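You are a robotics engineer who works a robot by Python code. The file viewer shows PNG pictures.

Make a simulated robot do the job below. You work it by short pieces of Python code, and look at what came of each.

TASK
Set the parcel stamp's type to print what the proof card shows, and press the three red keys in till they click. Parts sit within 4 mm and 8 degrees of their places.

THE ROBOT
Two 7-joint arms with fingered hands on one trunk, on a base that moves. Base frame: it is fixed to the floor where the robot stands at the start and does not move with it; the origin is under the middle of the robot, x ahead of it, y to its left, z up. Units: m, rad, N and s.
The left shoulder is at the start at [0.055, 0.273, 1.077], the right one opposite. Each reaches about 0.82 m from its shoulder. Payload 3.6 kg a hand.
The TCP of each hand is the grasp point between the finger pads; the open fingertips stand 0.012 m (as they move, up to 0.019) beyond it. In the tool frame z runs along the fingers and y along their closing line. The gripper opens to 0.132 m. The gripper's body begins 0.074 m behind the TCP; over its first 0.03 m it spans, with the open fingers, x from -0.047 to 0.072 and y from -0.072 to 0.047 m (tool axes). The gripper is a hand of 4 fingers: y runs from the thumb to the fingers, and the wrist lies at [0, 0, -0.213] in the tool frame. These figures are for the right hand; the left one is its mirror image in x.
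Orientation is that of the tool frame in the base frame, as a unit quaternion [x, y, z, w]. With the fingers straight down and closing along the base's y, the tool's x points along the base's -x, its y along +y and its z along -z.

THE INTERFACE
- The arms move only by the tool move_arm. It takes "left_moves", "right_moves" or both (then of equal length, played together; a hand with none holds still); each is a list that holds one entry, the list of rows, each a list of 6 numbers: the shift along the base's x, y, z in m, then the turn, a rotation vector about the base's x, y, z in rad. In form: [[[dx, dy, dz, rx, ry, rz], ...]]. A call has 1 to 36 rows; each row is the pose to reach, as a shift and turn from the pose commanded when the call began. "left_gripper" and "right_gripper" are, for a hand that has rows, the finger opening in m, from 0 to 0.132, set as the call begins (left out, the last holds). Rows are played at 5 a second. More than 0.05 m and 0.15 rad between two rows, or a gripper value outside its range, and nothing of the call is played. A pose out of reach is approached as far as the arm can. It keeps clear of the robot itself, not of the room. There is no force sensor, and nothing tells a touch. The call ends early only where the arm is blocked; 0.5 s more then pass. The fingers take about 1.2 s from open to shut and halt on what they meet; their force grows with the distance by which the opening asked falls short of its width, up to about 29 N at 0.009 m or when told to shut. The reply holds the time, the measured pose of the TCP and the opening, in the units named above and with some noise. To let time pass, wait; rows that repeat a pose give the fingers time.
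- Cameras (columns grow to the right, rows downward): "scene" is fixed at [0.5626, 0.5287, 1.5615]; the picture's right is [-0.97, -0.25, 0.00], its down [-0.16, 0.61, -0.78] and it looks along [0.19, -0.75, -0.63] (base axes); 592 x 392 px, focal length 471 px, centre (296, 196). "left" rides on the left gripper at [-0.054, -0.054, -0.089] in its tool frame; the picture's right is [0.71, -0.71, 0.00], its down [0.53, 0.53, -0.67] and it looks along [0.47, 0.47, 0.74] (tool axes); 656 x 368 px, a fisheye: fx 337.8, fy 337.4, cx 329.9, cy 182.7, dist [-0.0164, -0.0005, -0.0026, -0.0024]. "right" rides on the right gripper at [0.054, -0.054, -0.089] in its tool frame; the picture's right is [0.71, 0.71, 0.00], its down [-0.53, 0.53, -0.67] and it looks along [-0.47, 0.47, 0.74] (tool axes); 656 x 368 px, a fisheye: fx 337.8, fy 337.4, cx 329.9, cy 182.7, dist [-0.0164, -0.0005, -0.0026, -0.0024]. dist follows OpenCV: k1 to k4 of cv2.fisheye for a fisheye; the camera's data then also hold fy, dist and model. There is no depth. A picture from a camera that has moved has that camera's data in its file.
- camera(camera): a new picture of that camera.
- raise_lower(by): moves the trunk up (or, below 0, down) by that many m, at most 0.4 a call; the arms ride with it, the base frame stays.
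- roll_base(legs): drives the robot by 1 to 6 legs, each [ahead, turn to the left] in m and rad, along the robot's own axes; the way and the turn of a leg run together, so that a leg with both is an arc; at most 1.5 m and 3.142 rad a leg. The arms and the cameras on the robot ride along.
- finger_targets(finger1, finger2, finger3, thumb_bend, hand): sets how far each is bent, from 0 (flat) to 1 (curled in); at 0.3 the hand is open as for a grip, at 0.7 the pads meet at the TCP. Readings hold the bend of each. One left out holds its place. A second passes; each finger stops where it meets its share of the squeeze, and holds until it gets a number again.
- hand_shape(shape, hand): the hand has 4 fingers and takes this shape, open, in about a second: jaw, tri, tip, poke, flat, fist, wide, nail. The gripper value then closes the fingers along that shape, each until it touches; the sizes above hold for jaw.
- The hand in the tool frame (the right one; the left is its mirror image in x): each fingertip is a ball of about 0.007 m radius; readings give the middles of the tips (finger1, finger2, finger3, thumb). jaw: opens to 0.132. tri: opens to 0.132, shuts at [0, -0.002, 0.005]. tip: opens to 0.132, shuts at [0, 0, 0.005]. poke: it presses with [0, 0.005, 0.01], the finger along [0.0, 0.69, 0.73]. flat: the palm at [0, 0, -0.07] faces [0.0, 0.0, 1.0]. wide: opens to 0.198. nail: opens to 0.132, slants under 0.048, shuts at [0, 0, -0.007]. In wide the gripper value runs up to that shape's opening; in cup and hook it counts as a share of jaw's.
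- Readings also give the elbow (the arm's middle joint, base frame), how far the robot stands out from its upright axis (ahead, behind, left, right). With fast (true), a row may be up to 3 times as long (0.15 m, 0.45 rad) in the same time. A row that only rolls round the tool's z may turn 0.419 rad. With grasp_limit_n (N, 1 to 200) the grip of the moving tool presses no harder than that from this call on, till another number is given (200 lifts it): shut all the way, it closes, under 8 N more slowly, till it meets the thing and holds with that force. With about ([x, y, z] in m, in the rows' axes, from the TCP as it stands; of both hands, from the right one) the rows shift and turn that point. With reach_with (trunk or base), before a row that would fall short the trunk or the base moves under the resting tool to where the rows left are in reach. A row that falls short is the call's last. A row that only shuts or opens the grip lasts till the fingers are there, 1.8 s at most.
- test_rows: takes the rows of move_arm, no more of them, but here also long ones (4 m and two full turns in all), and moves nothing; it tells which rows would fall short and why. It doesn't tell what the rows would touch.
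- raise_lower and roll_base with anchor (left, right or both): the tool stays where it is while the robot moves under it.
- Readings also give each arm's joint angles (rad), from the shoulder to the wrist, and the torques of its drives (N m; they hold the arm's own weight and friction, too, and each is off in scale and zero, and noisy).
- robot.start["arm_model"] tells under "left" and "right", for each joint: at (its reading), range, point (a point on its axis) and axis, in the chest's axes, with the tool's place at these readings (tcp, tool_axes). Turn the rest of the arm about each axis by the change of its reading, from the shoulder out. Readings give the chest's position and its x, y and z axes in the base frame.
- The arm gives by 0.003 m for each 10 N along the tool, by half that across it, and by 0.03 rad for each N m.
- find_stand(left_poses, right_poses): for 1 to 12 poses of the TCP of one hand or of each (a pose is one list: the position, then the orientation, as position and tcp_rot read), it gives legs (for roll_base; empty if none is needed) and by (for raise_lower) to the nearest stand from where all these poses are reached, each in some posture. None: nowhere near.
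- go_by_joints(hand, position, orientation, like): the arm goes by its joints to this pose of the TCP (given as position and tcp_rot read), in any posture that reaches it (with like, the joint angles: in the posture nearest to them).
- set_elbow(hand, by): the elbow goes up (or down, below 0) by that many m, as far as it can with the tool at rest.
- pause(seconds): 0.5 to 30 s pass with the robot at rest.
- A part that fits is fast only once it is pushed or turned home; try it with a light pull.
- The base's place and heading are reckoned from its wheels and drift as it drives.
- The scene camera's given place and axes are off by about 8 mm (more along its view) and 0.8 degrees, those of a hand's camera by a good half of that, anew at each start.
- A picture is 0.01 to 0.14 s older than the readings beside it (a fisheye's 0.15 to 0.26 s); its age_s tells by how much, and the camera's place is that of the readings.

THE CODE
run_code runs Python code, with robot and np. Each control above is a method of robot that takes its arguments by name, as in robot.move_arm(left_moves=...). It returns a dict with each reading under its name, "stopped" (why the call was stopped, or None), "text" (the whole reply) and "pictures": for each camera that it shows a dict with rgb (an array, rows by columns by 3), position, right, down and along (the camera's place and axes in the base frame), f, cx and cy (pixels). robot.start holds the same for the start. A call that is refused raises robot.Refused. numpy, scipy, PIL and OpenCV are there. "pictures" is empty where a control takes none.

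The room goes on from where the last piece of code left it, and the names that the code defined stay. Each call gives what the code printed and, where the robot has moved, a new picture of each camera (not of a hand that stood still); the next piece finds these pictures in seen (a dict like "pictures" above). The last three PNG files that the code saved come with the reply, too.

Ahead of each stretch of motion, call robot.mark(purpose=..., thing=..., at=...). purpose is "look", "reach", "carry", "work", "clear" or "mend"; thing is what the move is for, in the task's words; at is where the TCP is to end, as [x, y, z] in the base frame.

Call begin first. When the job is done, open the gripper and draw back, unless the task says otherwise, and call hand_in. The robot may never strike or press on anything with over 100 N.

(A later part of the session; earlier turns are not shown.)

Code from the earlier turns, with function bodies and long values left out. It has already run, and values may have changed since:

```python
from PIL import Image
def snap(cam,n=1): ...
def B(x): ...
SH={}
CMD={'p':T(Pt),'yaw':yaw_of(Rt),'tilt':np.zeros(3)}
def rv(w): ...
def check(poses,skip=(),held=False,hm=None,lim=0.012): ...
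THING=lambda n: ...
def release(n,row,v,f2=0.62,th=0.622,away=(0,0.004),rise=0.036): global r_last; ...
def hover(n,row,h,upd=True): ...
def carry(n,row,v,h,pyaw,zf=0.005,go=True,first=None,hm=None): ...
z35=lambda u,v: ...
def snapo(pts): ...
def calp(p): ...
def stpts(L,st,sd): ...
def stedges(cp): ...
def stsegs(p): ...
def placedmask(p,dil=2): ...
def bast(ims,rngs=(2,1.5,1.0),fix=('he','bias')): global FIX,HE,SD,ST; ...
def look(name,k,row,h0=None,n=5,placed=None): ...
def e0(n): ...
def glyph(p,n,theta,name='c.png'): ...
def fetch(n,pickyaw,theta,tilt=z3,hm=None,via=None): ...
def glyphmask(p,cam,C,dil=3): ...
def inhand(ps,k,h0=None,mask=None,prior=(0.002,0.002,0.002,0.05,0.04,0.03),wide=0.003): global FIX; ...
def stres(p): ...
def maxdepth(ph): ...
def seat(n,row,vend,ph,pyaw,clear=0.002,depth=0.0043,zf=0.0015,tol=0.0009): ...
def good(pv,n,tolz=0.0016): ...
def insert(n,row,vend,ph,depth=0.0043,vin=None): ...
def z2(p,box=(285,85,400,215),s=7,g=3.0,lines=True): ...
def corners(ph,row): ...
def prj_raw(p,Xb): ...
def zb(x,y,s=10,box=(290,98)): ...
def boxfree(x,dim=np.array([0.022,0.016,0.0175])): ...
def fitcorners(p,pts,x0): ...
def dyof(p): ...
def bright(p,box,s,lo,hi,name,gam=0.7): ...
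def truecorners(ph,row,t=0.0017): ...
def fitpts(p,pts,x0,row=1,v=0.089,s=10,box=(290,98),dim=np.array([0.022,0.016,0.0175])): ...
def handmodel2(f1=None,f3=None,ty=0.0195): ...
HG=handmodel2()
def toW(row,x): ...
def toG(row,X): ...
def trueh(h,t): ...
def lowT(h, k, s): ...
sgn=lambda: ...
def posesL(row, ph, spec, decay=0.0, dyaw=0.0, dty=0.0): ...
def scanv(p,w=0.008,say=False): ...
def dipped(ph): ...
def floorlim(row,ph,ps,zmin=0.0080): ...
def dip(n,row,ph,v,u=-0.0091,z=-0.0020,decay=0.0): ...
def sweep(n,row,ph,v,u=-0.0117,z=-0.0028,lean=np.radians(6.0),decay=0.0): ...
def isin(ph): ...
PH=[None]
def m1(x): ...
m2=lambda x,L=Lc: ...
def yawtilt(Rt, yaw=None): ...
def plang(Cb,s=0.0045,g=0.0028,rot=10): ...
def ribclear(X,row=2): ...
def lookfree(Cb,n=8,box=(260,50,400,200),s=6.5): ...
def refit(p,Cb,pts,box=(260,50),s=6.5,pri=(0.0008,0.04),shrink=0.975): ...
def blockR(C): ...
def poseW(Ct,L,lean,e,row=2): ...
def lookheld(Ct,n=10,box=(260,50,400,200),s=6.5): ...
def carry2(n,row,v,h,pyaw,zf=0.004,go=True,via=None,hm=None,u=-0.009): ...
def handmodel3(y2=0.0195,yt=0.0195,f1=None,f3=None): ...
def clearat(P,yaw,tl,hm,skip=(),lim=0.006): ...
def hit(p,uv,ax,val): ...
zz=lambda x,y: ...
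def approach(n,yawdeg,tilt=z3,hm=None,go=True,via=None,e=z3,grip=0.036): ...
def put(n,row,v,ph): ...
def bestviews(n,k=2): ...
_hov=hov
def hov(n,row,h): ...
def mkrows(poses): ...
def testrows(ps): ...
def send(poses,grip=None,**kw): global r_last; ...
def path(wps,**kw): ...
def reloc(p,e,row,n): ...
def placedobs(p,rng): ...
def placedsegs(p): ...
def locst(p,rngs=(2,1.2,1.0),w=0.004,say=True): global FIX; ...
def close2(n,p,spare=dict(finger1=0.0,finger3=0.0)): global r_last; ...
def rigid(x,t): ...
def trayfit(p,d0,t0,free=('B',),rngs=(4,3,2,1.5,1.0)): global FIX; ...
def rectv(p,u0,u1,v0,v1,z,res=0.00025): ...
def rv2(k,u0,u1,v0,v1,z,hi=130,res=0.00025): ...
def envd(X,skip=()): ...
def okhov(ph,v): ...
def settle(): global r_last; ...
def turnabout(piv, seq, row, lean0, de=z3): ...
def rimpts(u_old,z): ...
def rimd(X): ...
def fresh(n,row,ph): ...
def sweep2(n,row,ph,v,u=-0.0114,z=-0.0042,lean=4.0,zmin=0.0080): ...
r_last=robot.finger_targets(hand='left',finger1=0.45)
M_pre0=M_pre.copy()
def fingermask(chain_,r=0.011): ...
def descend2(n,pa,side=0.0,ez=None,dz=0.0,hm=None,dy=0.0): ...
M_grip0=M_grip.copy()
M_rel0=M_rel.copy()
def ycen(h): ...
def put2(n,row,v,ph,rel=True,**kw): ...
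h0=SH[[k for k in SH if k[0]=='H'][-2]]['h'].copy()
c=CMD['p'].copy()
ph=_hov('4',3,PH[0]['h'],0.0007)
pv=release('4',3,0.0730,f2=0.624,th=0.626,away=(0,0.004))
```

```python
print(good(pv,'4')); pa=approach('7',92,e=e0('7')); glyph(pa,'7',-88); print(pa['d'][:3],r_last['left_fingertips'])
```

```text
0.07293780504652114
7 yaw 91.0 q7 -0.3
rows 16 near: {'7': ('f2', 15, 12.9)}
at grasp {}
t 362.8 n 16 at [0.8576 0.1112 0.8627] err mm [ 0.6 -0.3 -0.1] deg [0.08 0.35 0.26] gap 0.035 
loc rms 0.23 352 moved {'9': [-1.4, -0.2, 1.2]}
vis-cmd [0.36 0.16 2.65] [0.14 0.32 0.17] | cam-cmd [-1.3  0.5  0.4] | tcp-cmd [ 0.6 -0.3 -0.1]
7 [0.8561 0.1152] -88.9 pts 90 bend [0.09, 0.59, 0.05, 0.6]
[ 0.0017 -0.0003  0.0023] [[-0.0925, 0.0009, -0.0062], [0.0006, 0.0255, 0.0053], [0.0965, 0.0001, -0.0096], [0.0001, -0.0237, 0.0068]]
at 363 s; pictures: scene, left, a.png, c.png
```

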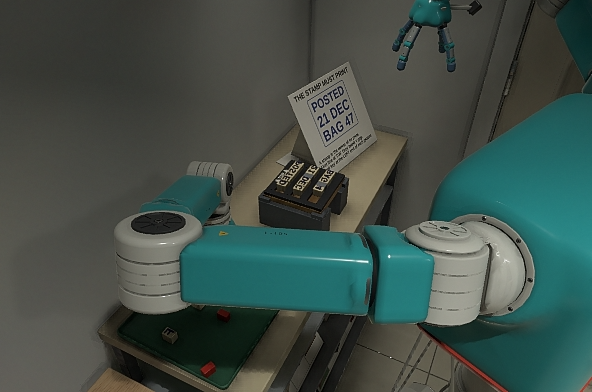

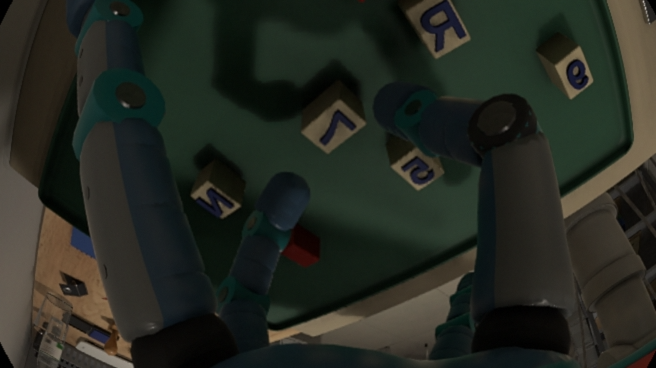

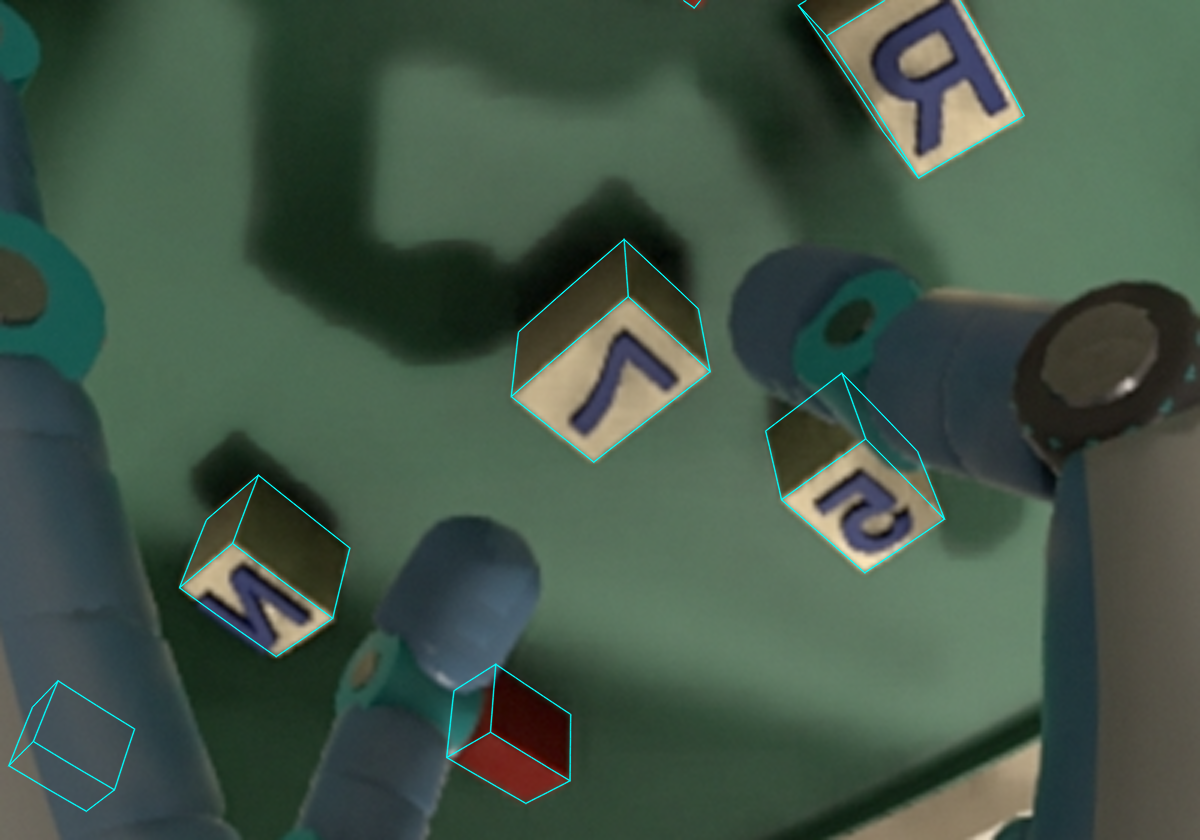

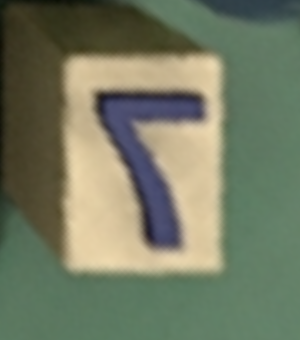

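```python
pd=descend2('7',pa,ez=-0.0013)
if np.abs(pd['tg']).max()<0.003:
    h=close2('7',pd); ps=carry2('7',3,0.0888+0.006,h,180,go=False)
```

```text
rows 5 near: {}
t 364.0 n 5 at [0.856  0.1133 0.8425] err mm [-0.5 -0.3 -0.5] deg [0.19 0.37 0.23] gap 0.035 
tq [13.4  6.8  5.9 -0. ]
loc rms 0.24 517 moved {'9': [-0.8, 0.1, 1.4]}
vis-cmd [ 0.63 -0.56 -1.67] [0.2  0.35 0.2 ] | cam-cmd [-0.9 -0.4  0.6] | tcp-cmd [-0.5 -0.3 -0.5]
7 [0.8562 0.1151] -88.9 pts 99 bend [0.09, 0.59, 0.05, 0.6]
to go tool [ 0.51  0.5  -0.36] yaw -0.23
tips [[-0.1001, 0.0, -0.0129], [0.0005, 0.0162, 0.0055], [0.0981, 0.0002, -0.0109], [-0.0004, -0.015, 0.0052]] fingers
in hand mm [1.34 2.02 2.48] deg [ 2.43 -1.    0.19] sd [0.16 0.17 0.25 0.46 0.3  0.29] rms 0.18 79
dy 1.3
rows 19 near: {'stamp': ('held', 18, 3.9), '@4': ('held', 18, 5.8)}
at 365 s; pictures: scene, left, a.png, b.png
```

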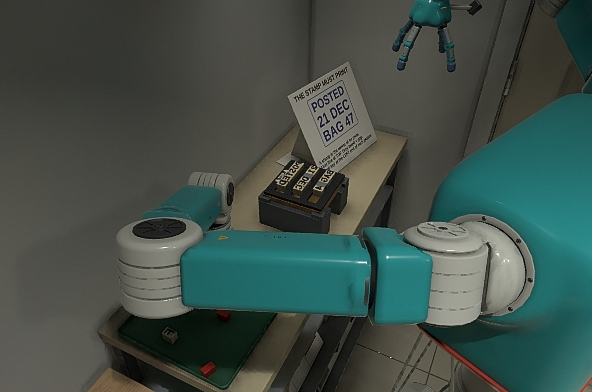

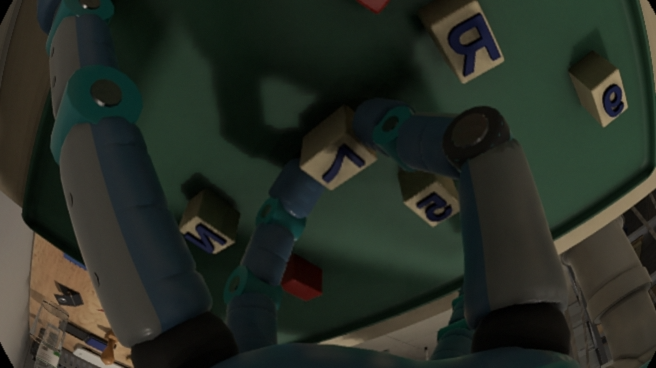

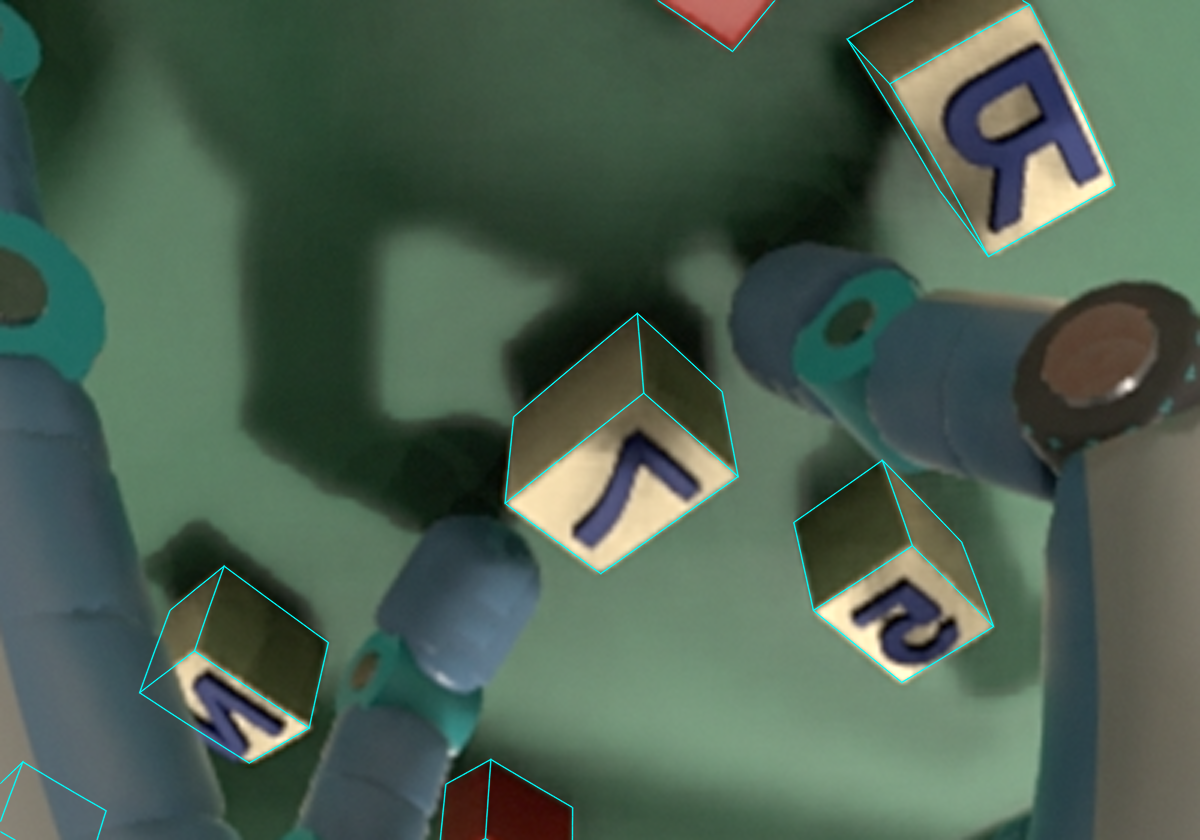

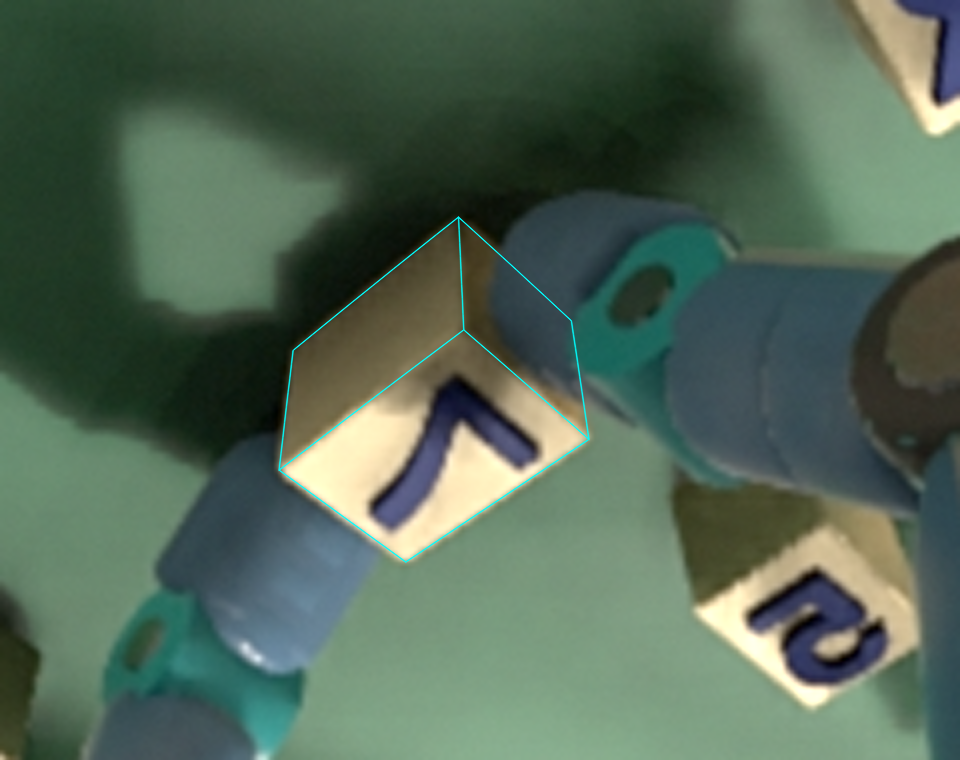

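```python
ph=fresh('7',3,carry2('7',3,0.0888+0.006,h,180))
if okhov(ph,0.0948): pv=put2('7',3,0.0896,ph)
```

```text
rows 19 near: {'stamp': ('held', 18, 3.9), '@4': ('held', 18, 5.8)}
t 369.7 n 19 at [ 0.7592 -0.1175  0.9351] err mm [-0.1  0.9 -0.7] deg [-0.19  0.15  0.03] gap 0.0883 
in hand mm [0.78 0.91 1.66] deg [0.67 0.28 0.17] sd [0.17 0.18 0.28 0.52 0.3  0.24] rms 0.22 70
loc rms 0.25 403 sd [0.05 0.06 0.07] vis-cmd [ 1.12  0.71 -1.06] [ 0.08 -0.08 -0.23] | cam-cmd [-0.5  0.4 -0.6] | tcp-cmd [-0.1  0.9 -0.7]
foot u,v,z mm [ 3.41 95.79  3.76] yaw -0.42 lean u,v [-10.48   0.25]
dy 1.27 near edge [-7.03 96.51  2.87] far edge [14.6  96.35  6.89] tips u,z [-13.8  15.2  18.   20.3] tq [15.8  5.7  6.3 -0.5 -0.1]
  4 u,v,z [-0.21 73.43 -7.34] yaw 0.4 sd [0.44 0.86 1.09] rms 0.11 14
t 370.6 n 3 at [ 0.7579 -0.123   0.9293] err mm [ 0.4 -0.  -0.9] deg [-0.07  0.17  0.2 ] gap 0.0883 
in hand mm [0.58 0.75 1.41] deg [ 0.71  0.68 -0.03] sd [0.18 0.19 0.3  0.57 0.29 0.25] rms 0.22 70
loc rms 0.23 410 sd [0.04 0.06 0.06] vis-cmd [1.11 0.83 0.27] [ 0.02 -0.05  0.02] | cam-cmd [ 1.9 -1.2 -0.4] | tcp-cmd [ 0.4 -0.  -0.9]
foot u,v,z mm [ 1.78 91.33 -0.21] yaw 0.38 lean u,v [-10.49   0.59]
dy 1.1 near edge [-8.71 91.82 -1.25] far edge [12.92 91.96  2.77] tips u,z [-15.6  11.   16.2  16.1] tq [15.8  5.2  6.2 -1.  -0.1]
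  4 u,v,z [-0.22 73.42 -7.28] yaw 0.2 sd [0.43 0.86 1.09] rms 0.07 13
t 372.1 n 5 at [ 0.7573 -0.1255  0.9267] err mm [ 0.5 -0.2  0.3] deg [ 0.11 -0.14 -0.06] gap 0.0871 
in hand mm [0.66 0.12 1.79] deg [ 1.08  1.92 -0.3 ] sd [0.2  0.22 0.34 0.65 0.28 0.31] rms 0.25 70
loc rms 0.24 456 sd [0.04 0.08 0.06] vis-cmd [0.33 1.42 1.17] [ 0.13 -0.26 -0.34] | cam-cmd [-0.   0.8  1.6] | tcp-cmd [ 0.5 -0.2  0.3]
foot u,v,z mm [-0.61 89.2  -3.59] yaw 0.12 lean u,v [-5.56  1.81]
dy -0.87 near edge [-11.46  89.28  -4.57] far edge [10.43 89.33 -2.44] tips u,z [-19.6   8.1  14.2  10. ] tq [14.9  4.2  6.  -0.   0.6]
  4 u,v,z [-0.25 73.9  -7.28] yaw 0.2 sd [0.48 0.79 0.95] rms 0.08 12
face -11.91 IN
strain mm -0.89 turn deg 0.4
at 372 s; pictures: scene, left, a.png
```

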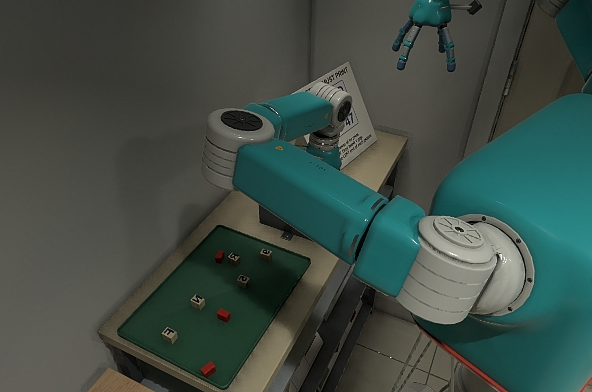

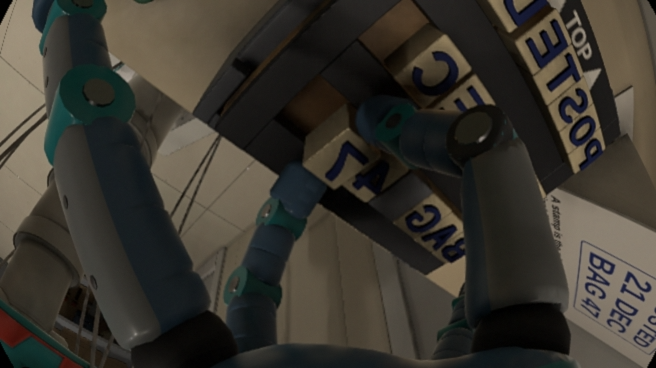

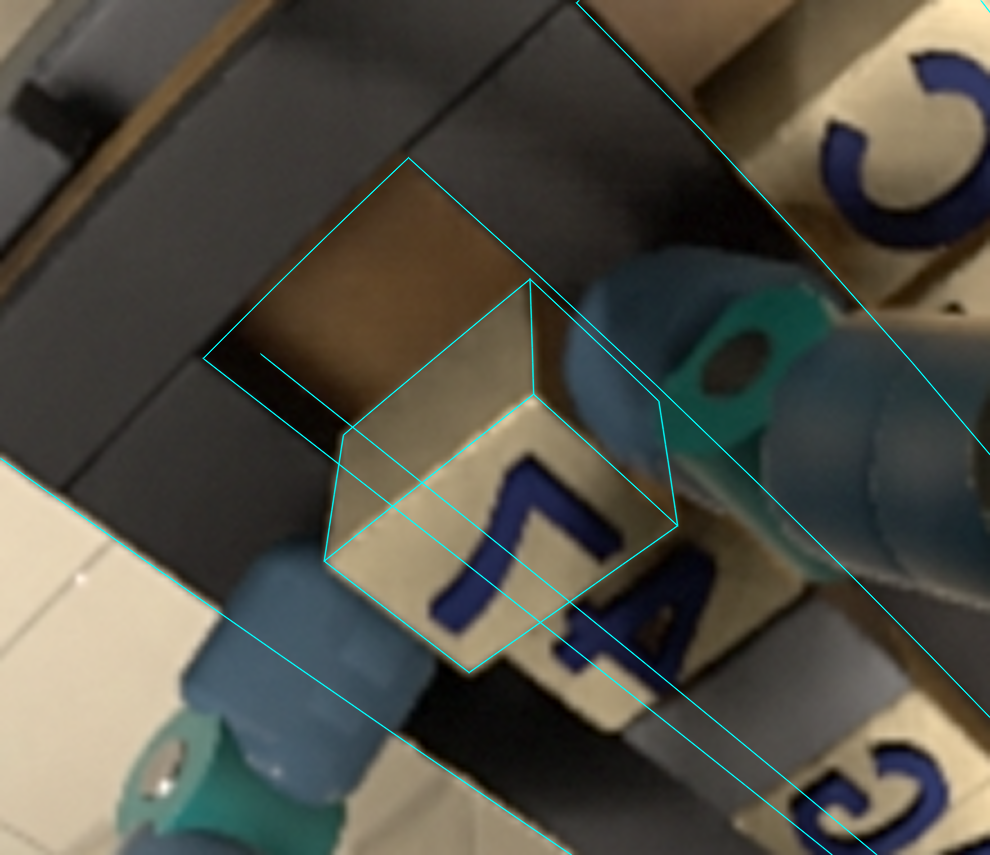

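```python
h0=SH[[k for k in SH if k[0]=='H'][-3]]['h'].copy()
c=CMD['p'].copy(); send([(c+np.array([0.0013,0,-0.0002])*s,CMD['yaw'],CMD['tilt']) for s in (0.8,1)])
ph=_hov('7',3,PH[0]['h'],0.0009); PH[0]=ph; isin(ph); st=ycen(ph['h'])-ycen(h0); print('strain mm',round(st*1e3,2),'turn deg',round(np.degrees(ph['h'][3]-h0[3]),1))
pv=None
if st>-0.0005 and ph['Hi'][2]<-0.0012 and ph['L'][2]<-0.002: pv=release('7',3,0.0895,f2=0.624,th=0.626,away=(0,0.004))
```

```text
t 373.0 n 2 at [ 0.7584 -0.1248  0.9252] err mm [ 0.2  0.5 -1. ] deg [ 0.09  0.02 -0.06] gap 0.0859 
in hand mm [0.71 3.27 0.97] deg [ 9.01 -0.11 -0.23] sd [0.18 0.17 0.3  0.33 0.29 0.23] rms 0.22 88
loc rms 0.25 450 sd [0.04 0.06 0.06] vis-cmd [ 0.63 -0.18  1.05] [ 0.1   0.01 -0.22] | cam-cmd [ 0.  -1.6  0.4] | tcp-cmd [ 0.2  0.5 -1. ]
foot u,v,z mm [ 0.06 88.17 -2.96] yaw 0.13 lean u,v [-13.13  -0.21]
dy 2.28 near edge [-9.86 89.13 -3.75] far edge [11.56 89.17  1.29] tips u,z [-16.3   8.9  14.3  13.7] tq [15.3  4.9  5.3 -0.9 -0.2]
  4 u,v,z [-0.14 73.14 -7.21] yaw 0.3 sd [0.48 0.75 0.93] rms 0.06 13
face -10.74 CHECK
strain mm 2.07 turn deg 8.3
at 373 s; pictures: scene, a.png
```

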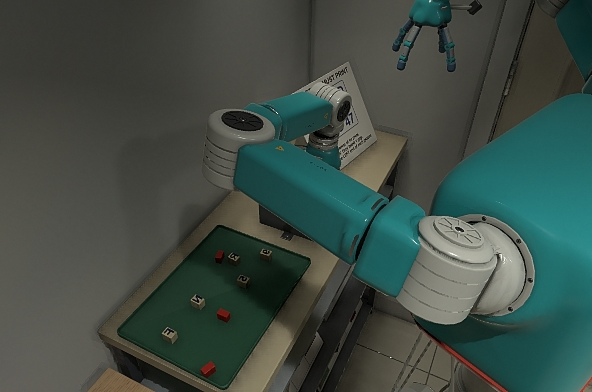

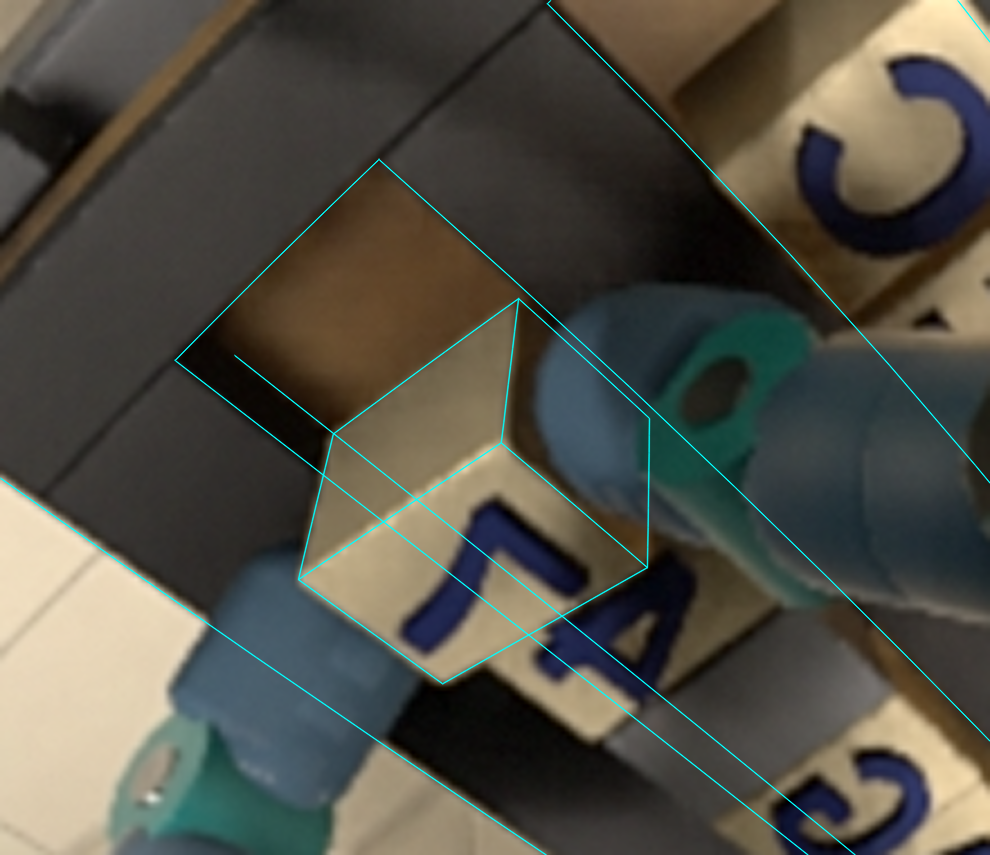

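```python
ph=PH[0]; L=ph['L']; dl=np.radians(-4.3)
sp=[(L[0]-0.0001,L[1]+0.0005,L[2],dl*0.45),(L[0]-0.0002,L[1]+0.0008,L[2]-0.0001,dl*0.9),(L[0]-0.0002,L[1]+0.0008,L[2]-0.0001,dl)]
ps=posesL(3,ph,sp,0.0,0); check(ps,hm=HG,lim=0.002); send(ps); settle()
ph=_hov('7',3,PH[0]['h'],0.0006); PH[0]=ph; isin(ph); st=ycen(ph['h'])-ycen(h0); print('strain mm',round(st*1e3,2),'turn deg',round(np.degrees(ph['h'][3]-h0[3]),1),r_last['left_fingertips'])
```

```text
rows 3 near: {'stamp': ('f2', 0, -0.6), '@C': ('th', 2, 0.6)}
t 373.8 n 3 at [ 0.7597 -0.1245  0.9248] err mm [ 0.3 -0.  -0.6] deg [ 0.09 -0.13 -0.22] gap 0.0858 
in hand mm [ 0.37  1.8  -1.08] deg [ 8.28  0.95 -0.42] sd [0.17 0.15 0.28 0.32 0.27 0.22] rms 0.23 80
loc rms 0.25 449 sd [0.04 0.06 0.05] vis-cmd [ 0.06 -0.62  0.57] [ 0.07 -0.05 -0.21] | cam-cmd [ 0.4 -0.5 -0.2] | tcp-cmd [ 0.3 -0.1 -0.7]
foot u,v,z mm [ 0.58 88.52 -2.26] yaw 0.42 lean u,v [-8.25  0.86]
dy 1.33 near edge [-9.97 88.79 -3.34] far edge [11.8  88.95 -0.17] tips u,z [-14.5   8.5  14.8  11.3] tq [16.   5.6  5.9 -1.  -0.4]
  4 u,v,z [-0.06 72.78 -7.28] yaw -0.1 sd [0.51 0.69 0.81] rms 0.04 15
face -10.46 CHECK
strain mm 1.49 turn deg 7.6 [[-0.0992, 0.0001, -0.0127], [0.0004, 0.0144, 0.0053], [0.0981, 0.0002, -0.0109], [-0.0007, -0.0149, 0.0025]]
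at 374 s; pictures: scene, left, a.png
```

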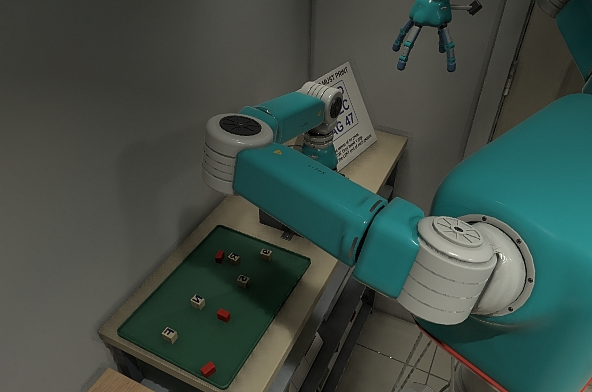

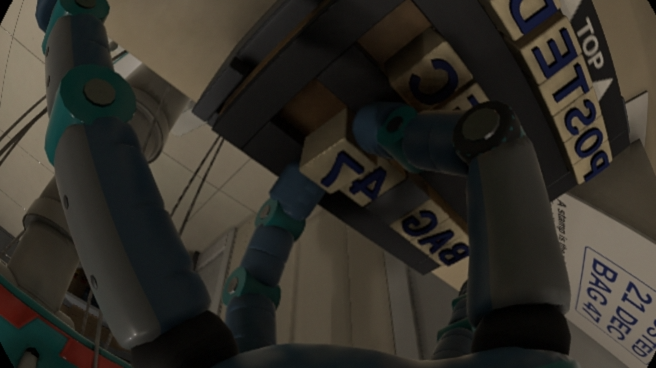

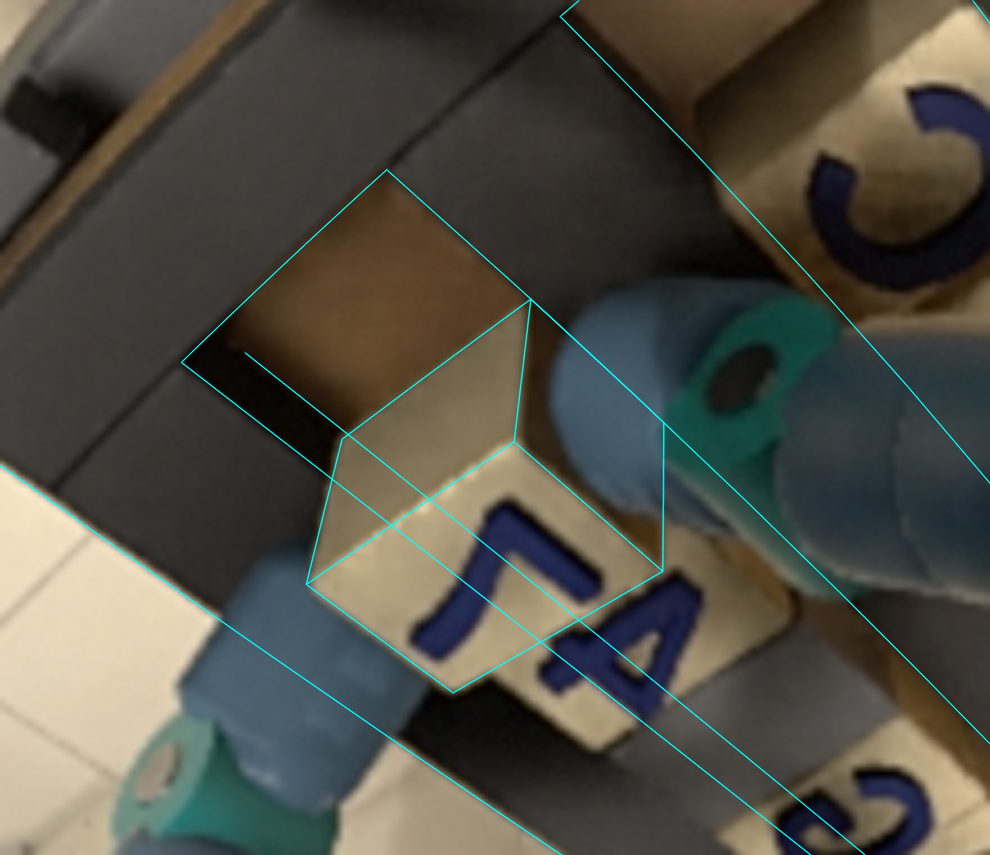

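```python
c=CMD['p'].copy(); send([(c+np.array(d_)*1e-3,CMD['yaw'],CMD['tilt']) for d_ in [(-0.5,0.5,1.2),(-1.2,0.7,1.2),(-1.1,0.7,0.5)]]); settle()
ph=_hov('7',3,PH[0]['h'],0.0006); PH[0]=ph; isin(ph); st=ycen(ph['h'])-ycen(h0); print('strain mm',round(st*1e3,2),'turn deg',round(np.degrees(ph['h'][3]-h0[3]),1),r_last['left_fingertips']); bright(ph,(290,90,400,205),9,5,110,'b.png');
```

```text
t 374.9 n 3 at [ 0.7589 -0.1239  0.9252] err mm [ 0.7 -0.  -0.7] deg [ 0.25 -0.12 -0.06] gap 0.0858 
in hand mm [ 0.78  1.78 -0.33] deg [ 7.31  0.69 -0.2 ] sd [0.17 0.15 0.29 0.33 0.27 0.22] rms 0.22 83
loc rms 0.23 438 sd [0.04 0.07 0.05] vis-cmd [0.99 0.43 0.45] [ 0.11 -0.11 -0.2 ] | cam-cmd [ 0.6  0.3 -0.7] | tcp-cmd [ 0.6 -0.1 -0.7]
foot u,v,z mm [ 0.16 89.94 -2.67] yaw 0.18 lean u,v [-7.34  0.58]
dy 1.48 near edge [-10.35  90.33  -3.44] far edge [11.47 90.4  -0.62] tips u,z [-14.7   8.8  14.6  11.6] tq [16.   5.6  5.7 -0.9 -0.2]
  4 u,v,z [-0.08 72.9  -7.25] yaw -0.1 sd [0.51 0.71 0.82] rms 0.06 14
face -10.8 CHECK
strain mm 1.26 turn deg 6.6 [[-0.0992, 0.0001, -0.0127], [0.0004, 0.0144, 0.0053], [0.0981, 0.0002, -0.0109], [-0.0007, -0.0149, 0.0025]]
at 375 s; pictures: scene, a.png, b.png
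```

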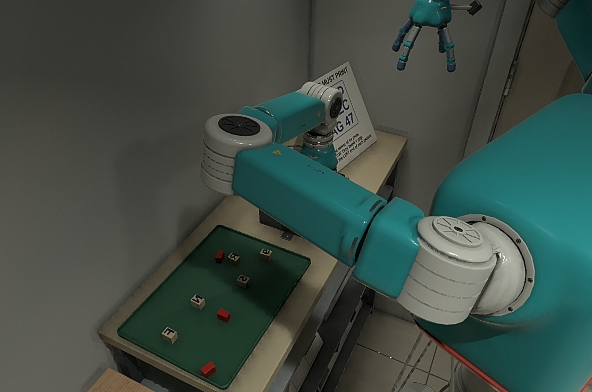

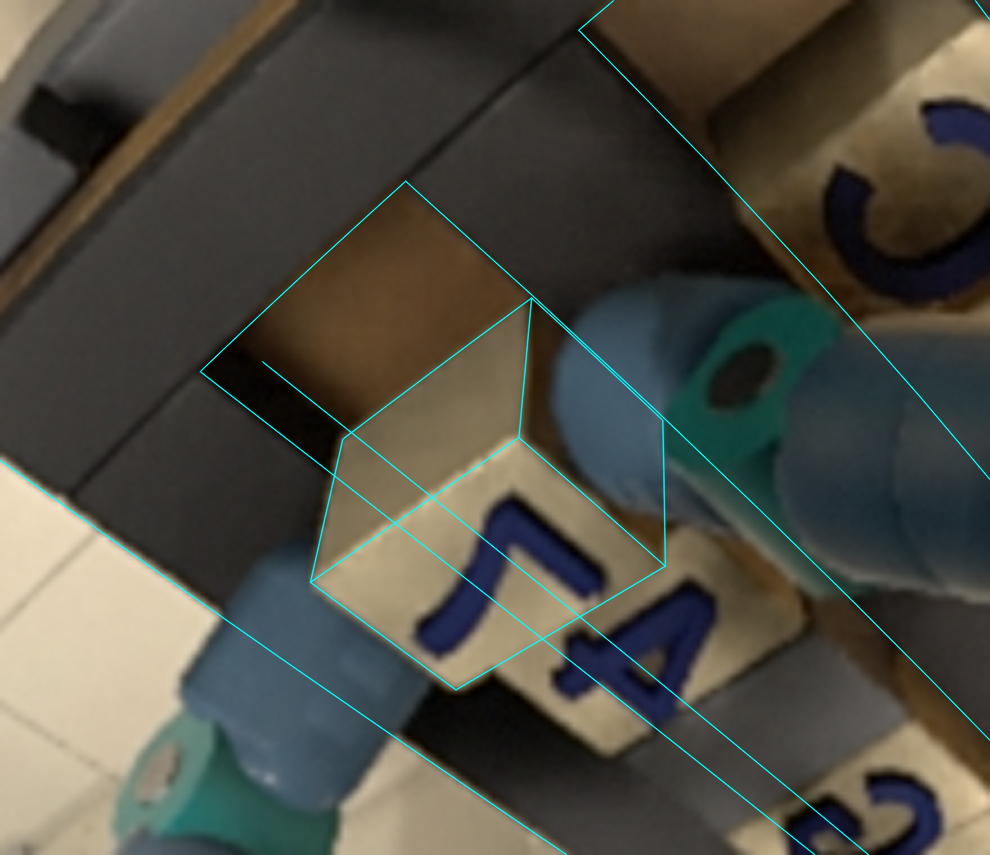

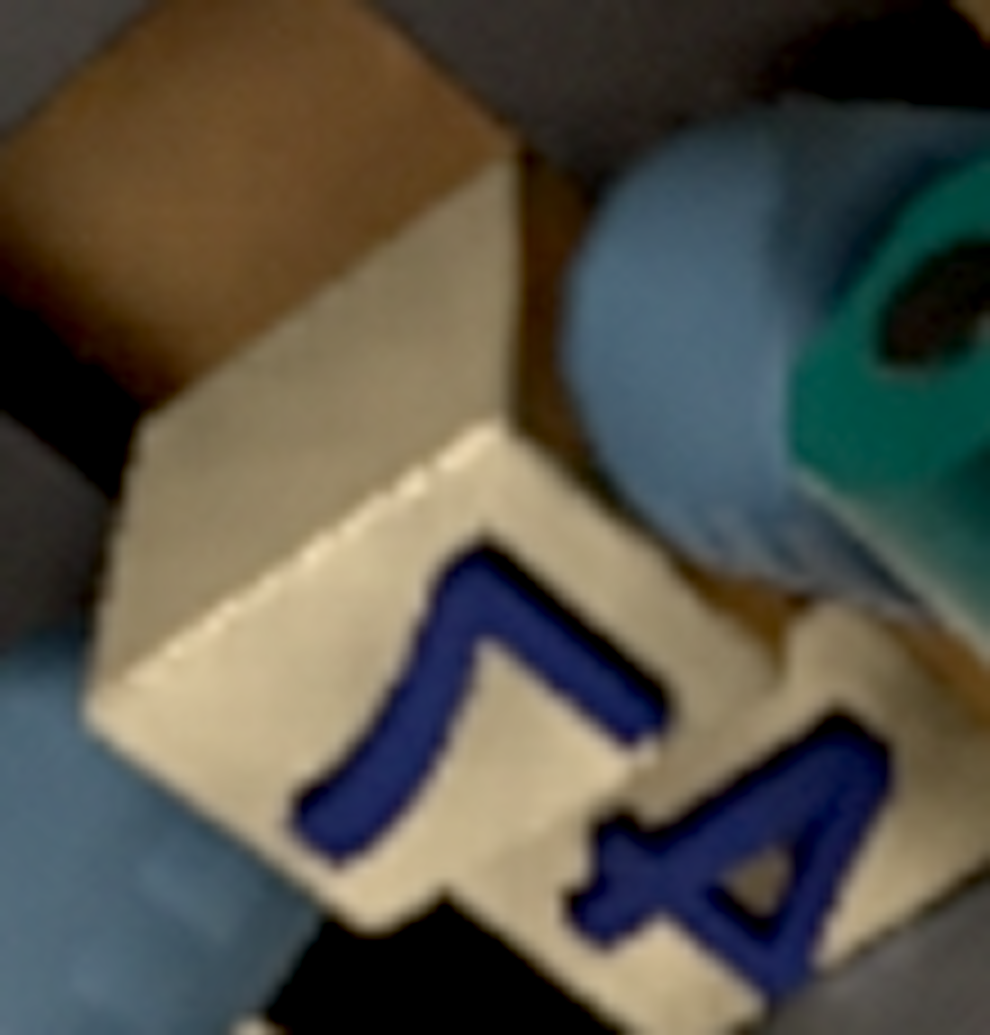

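```python
c=CMD['p'].copy(); tl=CMD['tilt'].copy(); send([(c+np.array(d_)*1e-3,CMD['yaw'],tl+[np.radians(a_),0,0]) for d_,a_ in [((-0.7,-0.3,0.1),-0.7),((-0.7,-0.5,-0.7),-1.5)]]); settle()
ph=_hov('7',3,PH[0]['h'],0.0006); PH[0]=ph; isin(ph); st=ycen(ph['h'])-ycen(h0); print('strain mm',round(st*1e3,2),'turn deg',round(np.degrees(ph['h'][3]-h0[3]),1),r_last['left_fingertips']); bright(ph,(290,90,400,205),9,5,110,'b.png');
```

```text
t 376.0 n 2 at [ 0.7579 -0.124   0.924 ] err mm [ 0.4  0.3 -1.2] deg [ 0.02 -0.09  0.1 ] gap 0.0859 
in hand mm [ 0.6   1.44 -0.36] deg [ 7.07  0.92 -0.55] sd [0.19 0.17 0.32 0.36 0.26 0.25] rms 0.28 83
loc rms 0.24 434 sd [0.04 0.06 0.05] vis-cmd [1.17 0.29 0.01] [ 0.07 -0.15 -0.18] | cam-cmd [ 0.4 -1.  -0.2] | tcp-cmd [ 0.3  0.1 -1.1]
foot u,v,z mm [-0.51 89.41 -3.8 ] yaw 0.56 lean u,v [-5.65  0.81]
dy 1.08 near edge [-11.24  89.52  -4.62] far edge [10.66 89.73 -2.45] tips u,z [-16.5   9.7  14.9   9.6] tq [16.6  5.   6.1 -0.4  0.1]
  4 u,v,z [-0.08 72.9  -7.27] yaw 0.1 sd [0.51 0.69 0.78] rms 0.05 14
face -11.69 IN
strain mm 0.96 turn deg 6.4 [[-0.0992, 0.0001, -0.0127], [-0.0003, 0.0156, 0.0037], [0.0981, 0.0002, -0.0109], [-0.0001, -0.0158, 0.003]]
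at 377 s; pictures: scene, a.png, b.png
```

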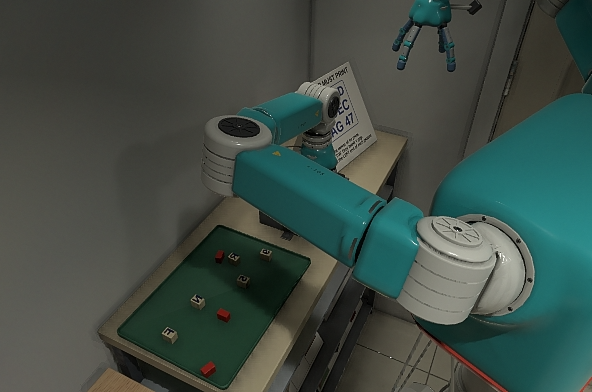

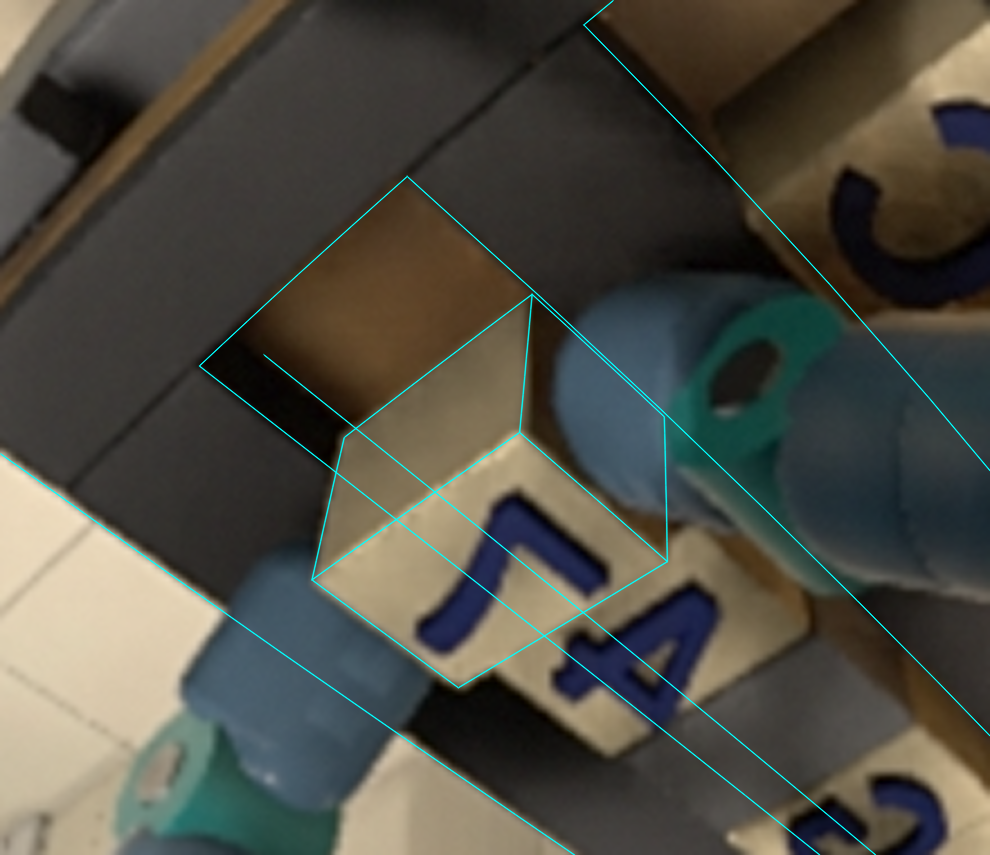

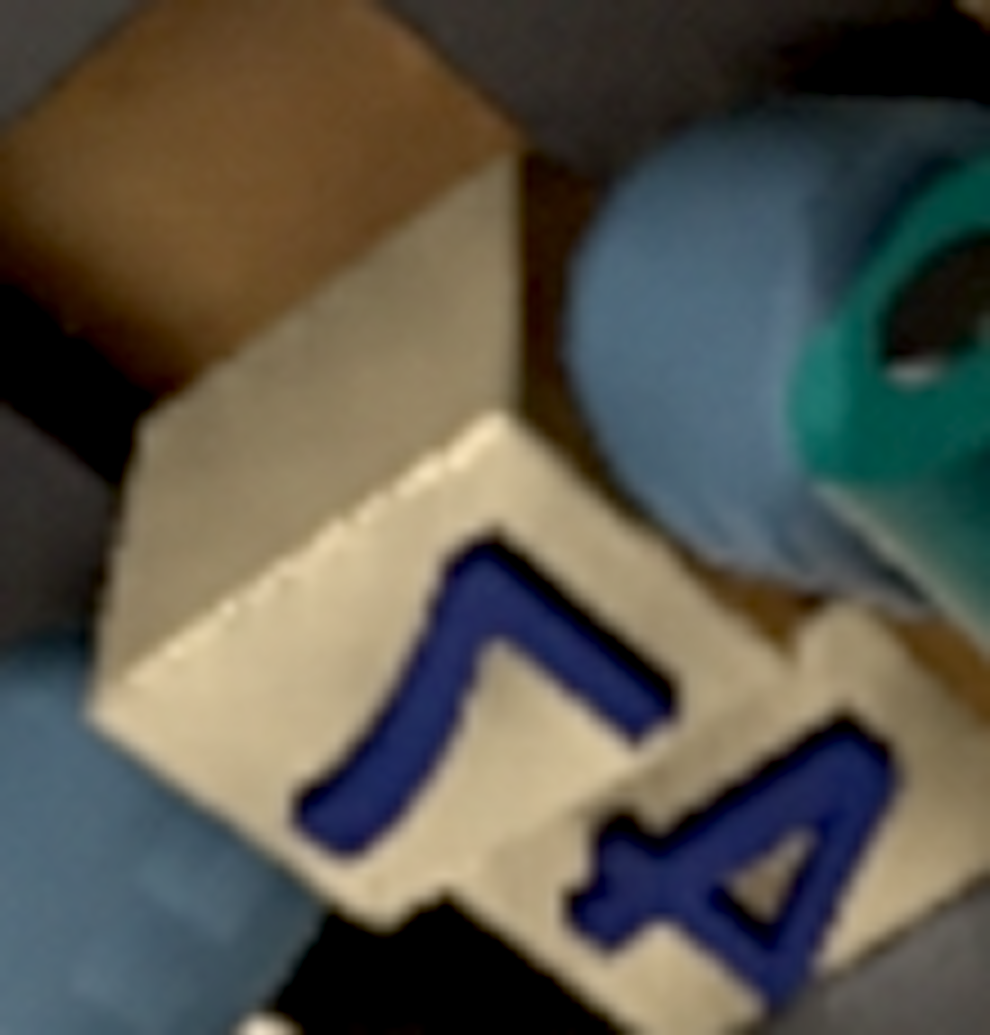

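```python
pv=release('7',3,0.0895,f2=0.624,th=0.626,away=(0,0.004))
```

```text
tips [-0.0002, 0.0212, 0.0042] [0.0002, -0.0167, 0.0013]
t 379.1 n 4 at [ 0.7579 -0.1208  0.9603] err mm [ 0.4 -0.5 -0.9] deg [ 0.02 -0.09 -0.23] gap 0.0873 
loc rms 0.26 502 sd [0.07 0.07 0.07] vis-cmd [ 0.42 -0.55 -2.61] [-0.06 -0.27 -0.15] | cam-cmd [-0.3 -0.3  1. ] | tcp-cmd [ 0.4 -0.5 -0.9]
  C u,v,z [ 0.09 90.24 -7.71] yaw 0.1 sd [0.04 0.15 0.32] rms 0.17 52
  7 u,v,z [-0.88 89.42 -8.61] yaw 0.7 sd [0.23 0.23 0.52] rms 0.29 42
  Ea u,v,z [ 0.04 72.23 -7.56] yaw 0.2 sd [0.04 0.24 0.42] rms 0.27 39
  Eb u,v,z [ 0.37 71.84 -8.85] yaw 1.0 sd [0.14 0.27 0.47] rms 0.27 46
  4 u,v,z [-0.19 72.43 -7.43] yaw 0.2 sd [0.45 0.59 0.96] rms 0.14 16
  Da u,v,z [ 0.06 56.13 -7.73] yaw -0.1 sd [0.11 1.11 1.66] rms 0.36 16
  T u,v,z [ 0.31 55.58 -9.14] yaw 0.7 sd [0.15 0.36 0.49] rms 0.31 40
  b1 u,v,z [ 0.13 55.47 -7.76] yaw 0.4 sd [0.45 0.78 0.97] rms 0.19 22
  S u,v,z [-0.07 42.24 -6.19] yaw 0.1 sd [0.17 0.47 0.56] rms 0.22 34
  G u,v,z [ 0.44 39.56 -7.28] yaw -0.2 sd [0.43 0.81 0.92] rms 0.21 18
  O u,v,z [-0.01 25.57 -7.05] yaw 0.4 sd [0.34 0.9  0.93] rms 0.25 25
  A u,v,z [-0.16 23.8  -8.18] yaw 0.5 sd [0.25 0.63 0.61] rms 0.4 29
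  P u,v,z [ 0.4   7.35 -7.96] yaw -0.2 sd [0.36 1.09 1.  ] rms 0.42 23
  B u,v,z [-0.16  8.28 -7.84] yaw 0.9 sd [0.26 0.73 0.64] rms 0.42 31
at 379 s; pictures: scene, left, a.png
```

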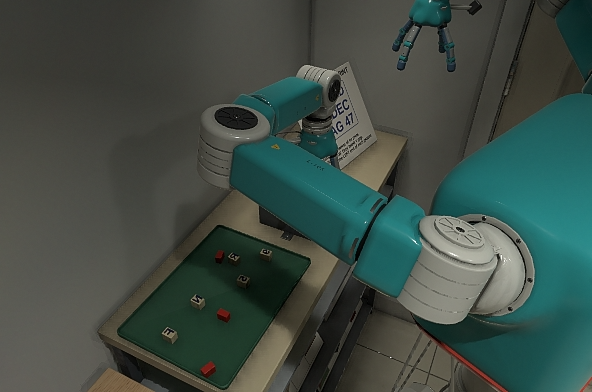

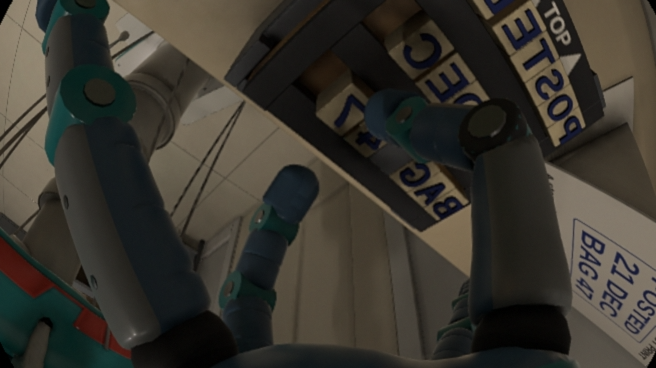

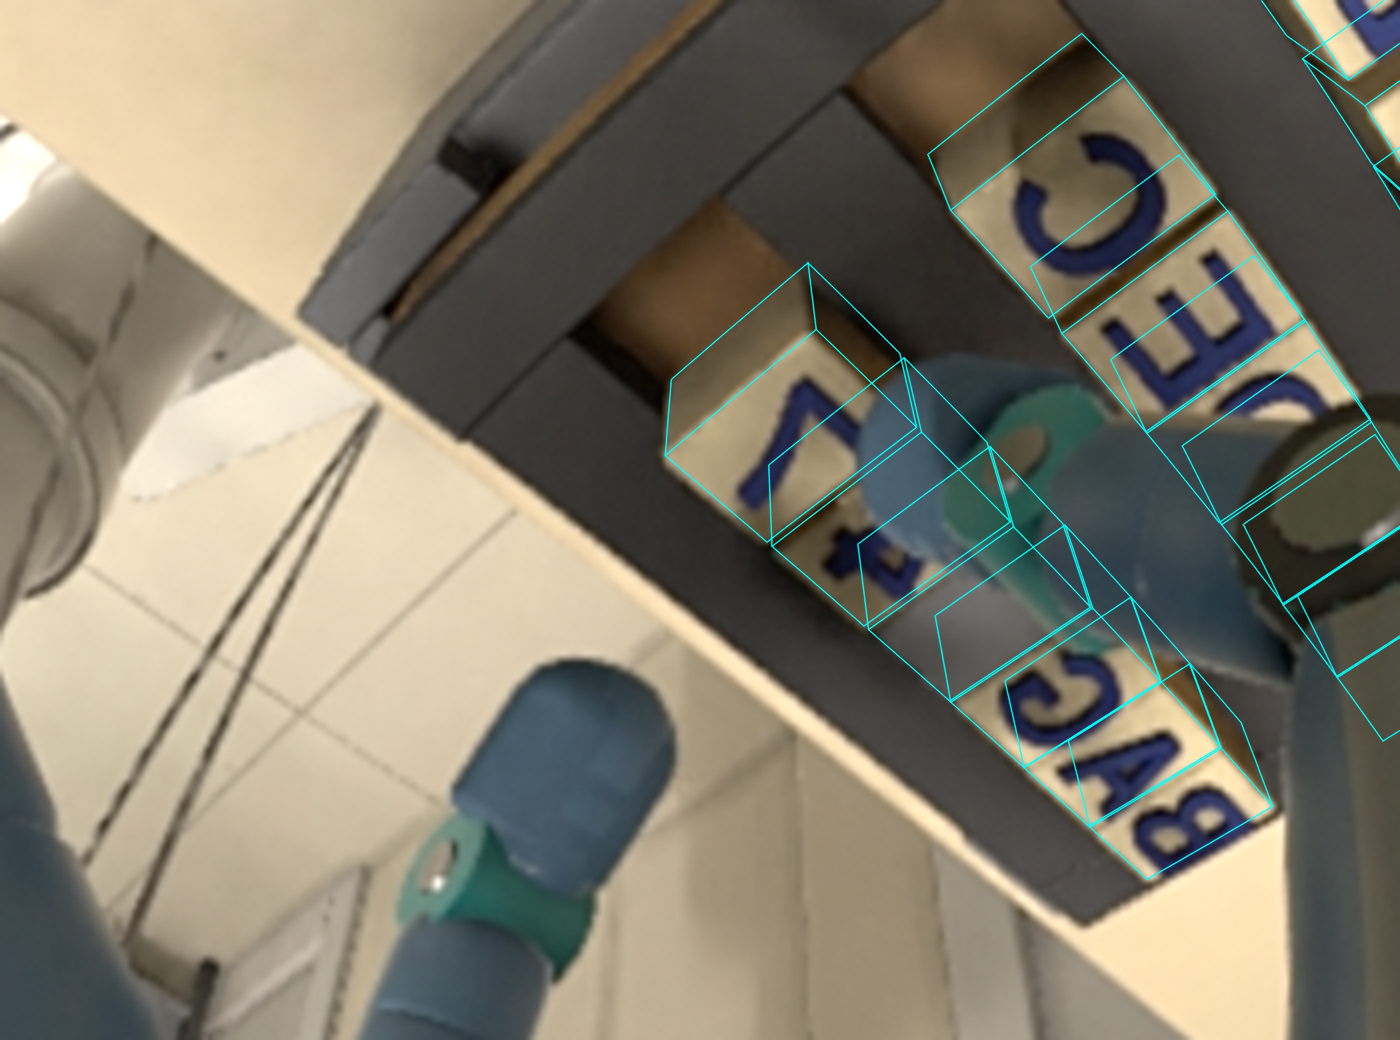

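```python
print(good(pv,'7'))
for k in ('H101','H102','H103','H104','H109','H110','H111'): q=SH[k]; print(k,np.round(q['h'][:3]*1e3,2),np.round(np.degrees(q['h'][3:]),1),np.round(q['L']*1e3,1))
ks=[k for k in SH if k[0]=='A']; print(ks[-12:])
pr=snap('right',10); Image.fromarray(np.clip(pr['avg']*1.6,0,255).astype(np.uint8)).resize((1312,736),Image.BICUBIC).save('a.png')
ims=[bright(SH['A122'],(140,55,240,165),5,0,90,'b.png'),bright(SH[ks[-5]] if False else SH['A140'],(260,180,360,290),5,0,110,'b.png')]
Image.fromarray(np.concatenate(ims,1)).save('b.png')
```

```text
0.08941577924415675
H101 [2.56 0.8  2.77] [ 0.3  0.4 -0.3] [-9.1 86.4 10.6]
H102 [2.08 0.86 2.97] [2.9 0.9 0.1] [-8.3 59.9 -3.2]
H103 [2.42 1.05 3.74] [ 4.3  1.1 -0.6] [-10.3  56.5  -3.9]
H104 [2.37 0.76 3.48] [ 4.   0.4 -0.8] [-10.4  56.   -4.9]
H109 [0.38 0.64 2.  ] [ 0.4  0.7 -0.2] [-7.  82.   3.4]
H110 [0.34 0.64 1.97] [ 0.6  1.  -0.3] [-9.4 74.8 -1.7]
H111 [ 0.19 -0.29  1.83] [ 0.3  0.6 -1. ] [-10.8  71.7  -4.2]
['A125', 'A126', 'A132', 'A133', 'A139', 'A140', 'A153', 'A154', 'A163', 'A164', 'A171', 'A172']
at 379 s; pictures: a.png, b.png
```

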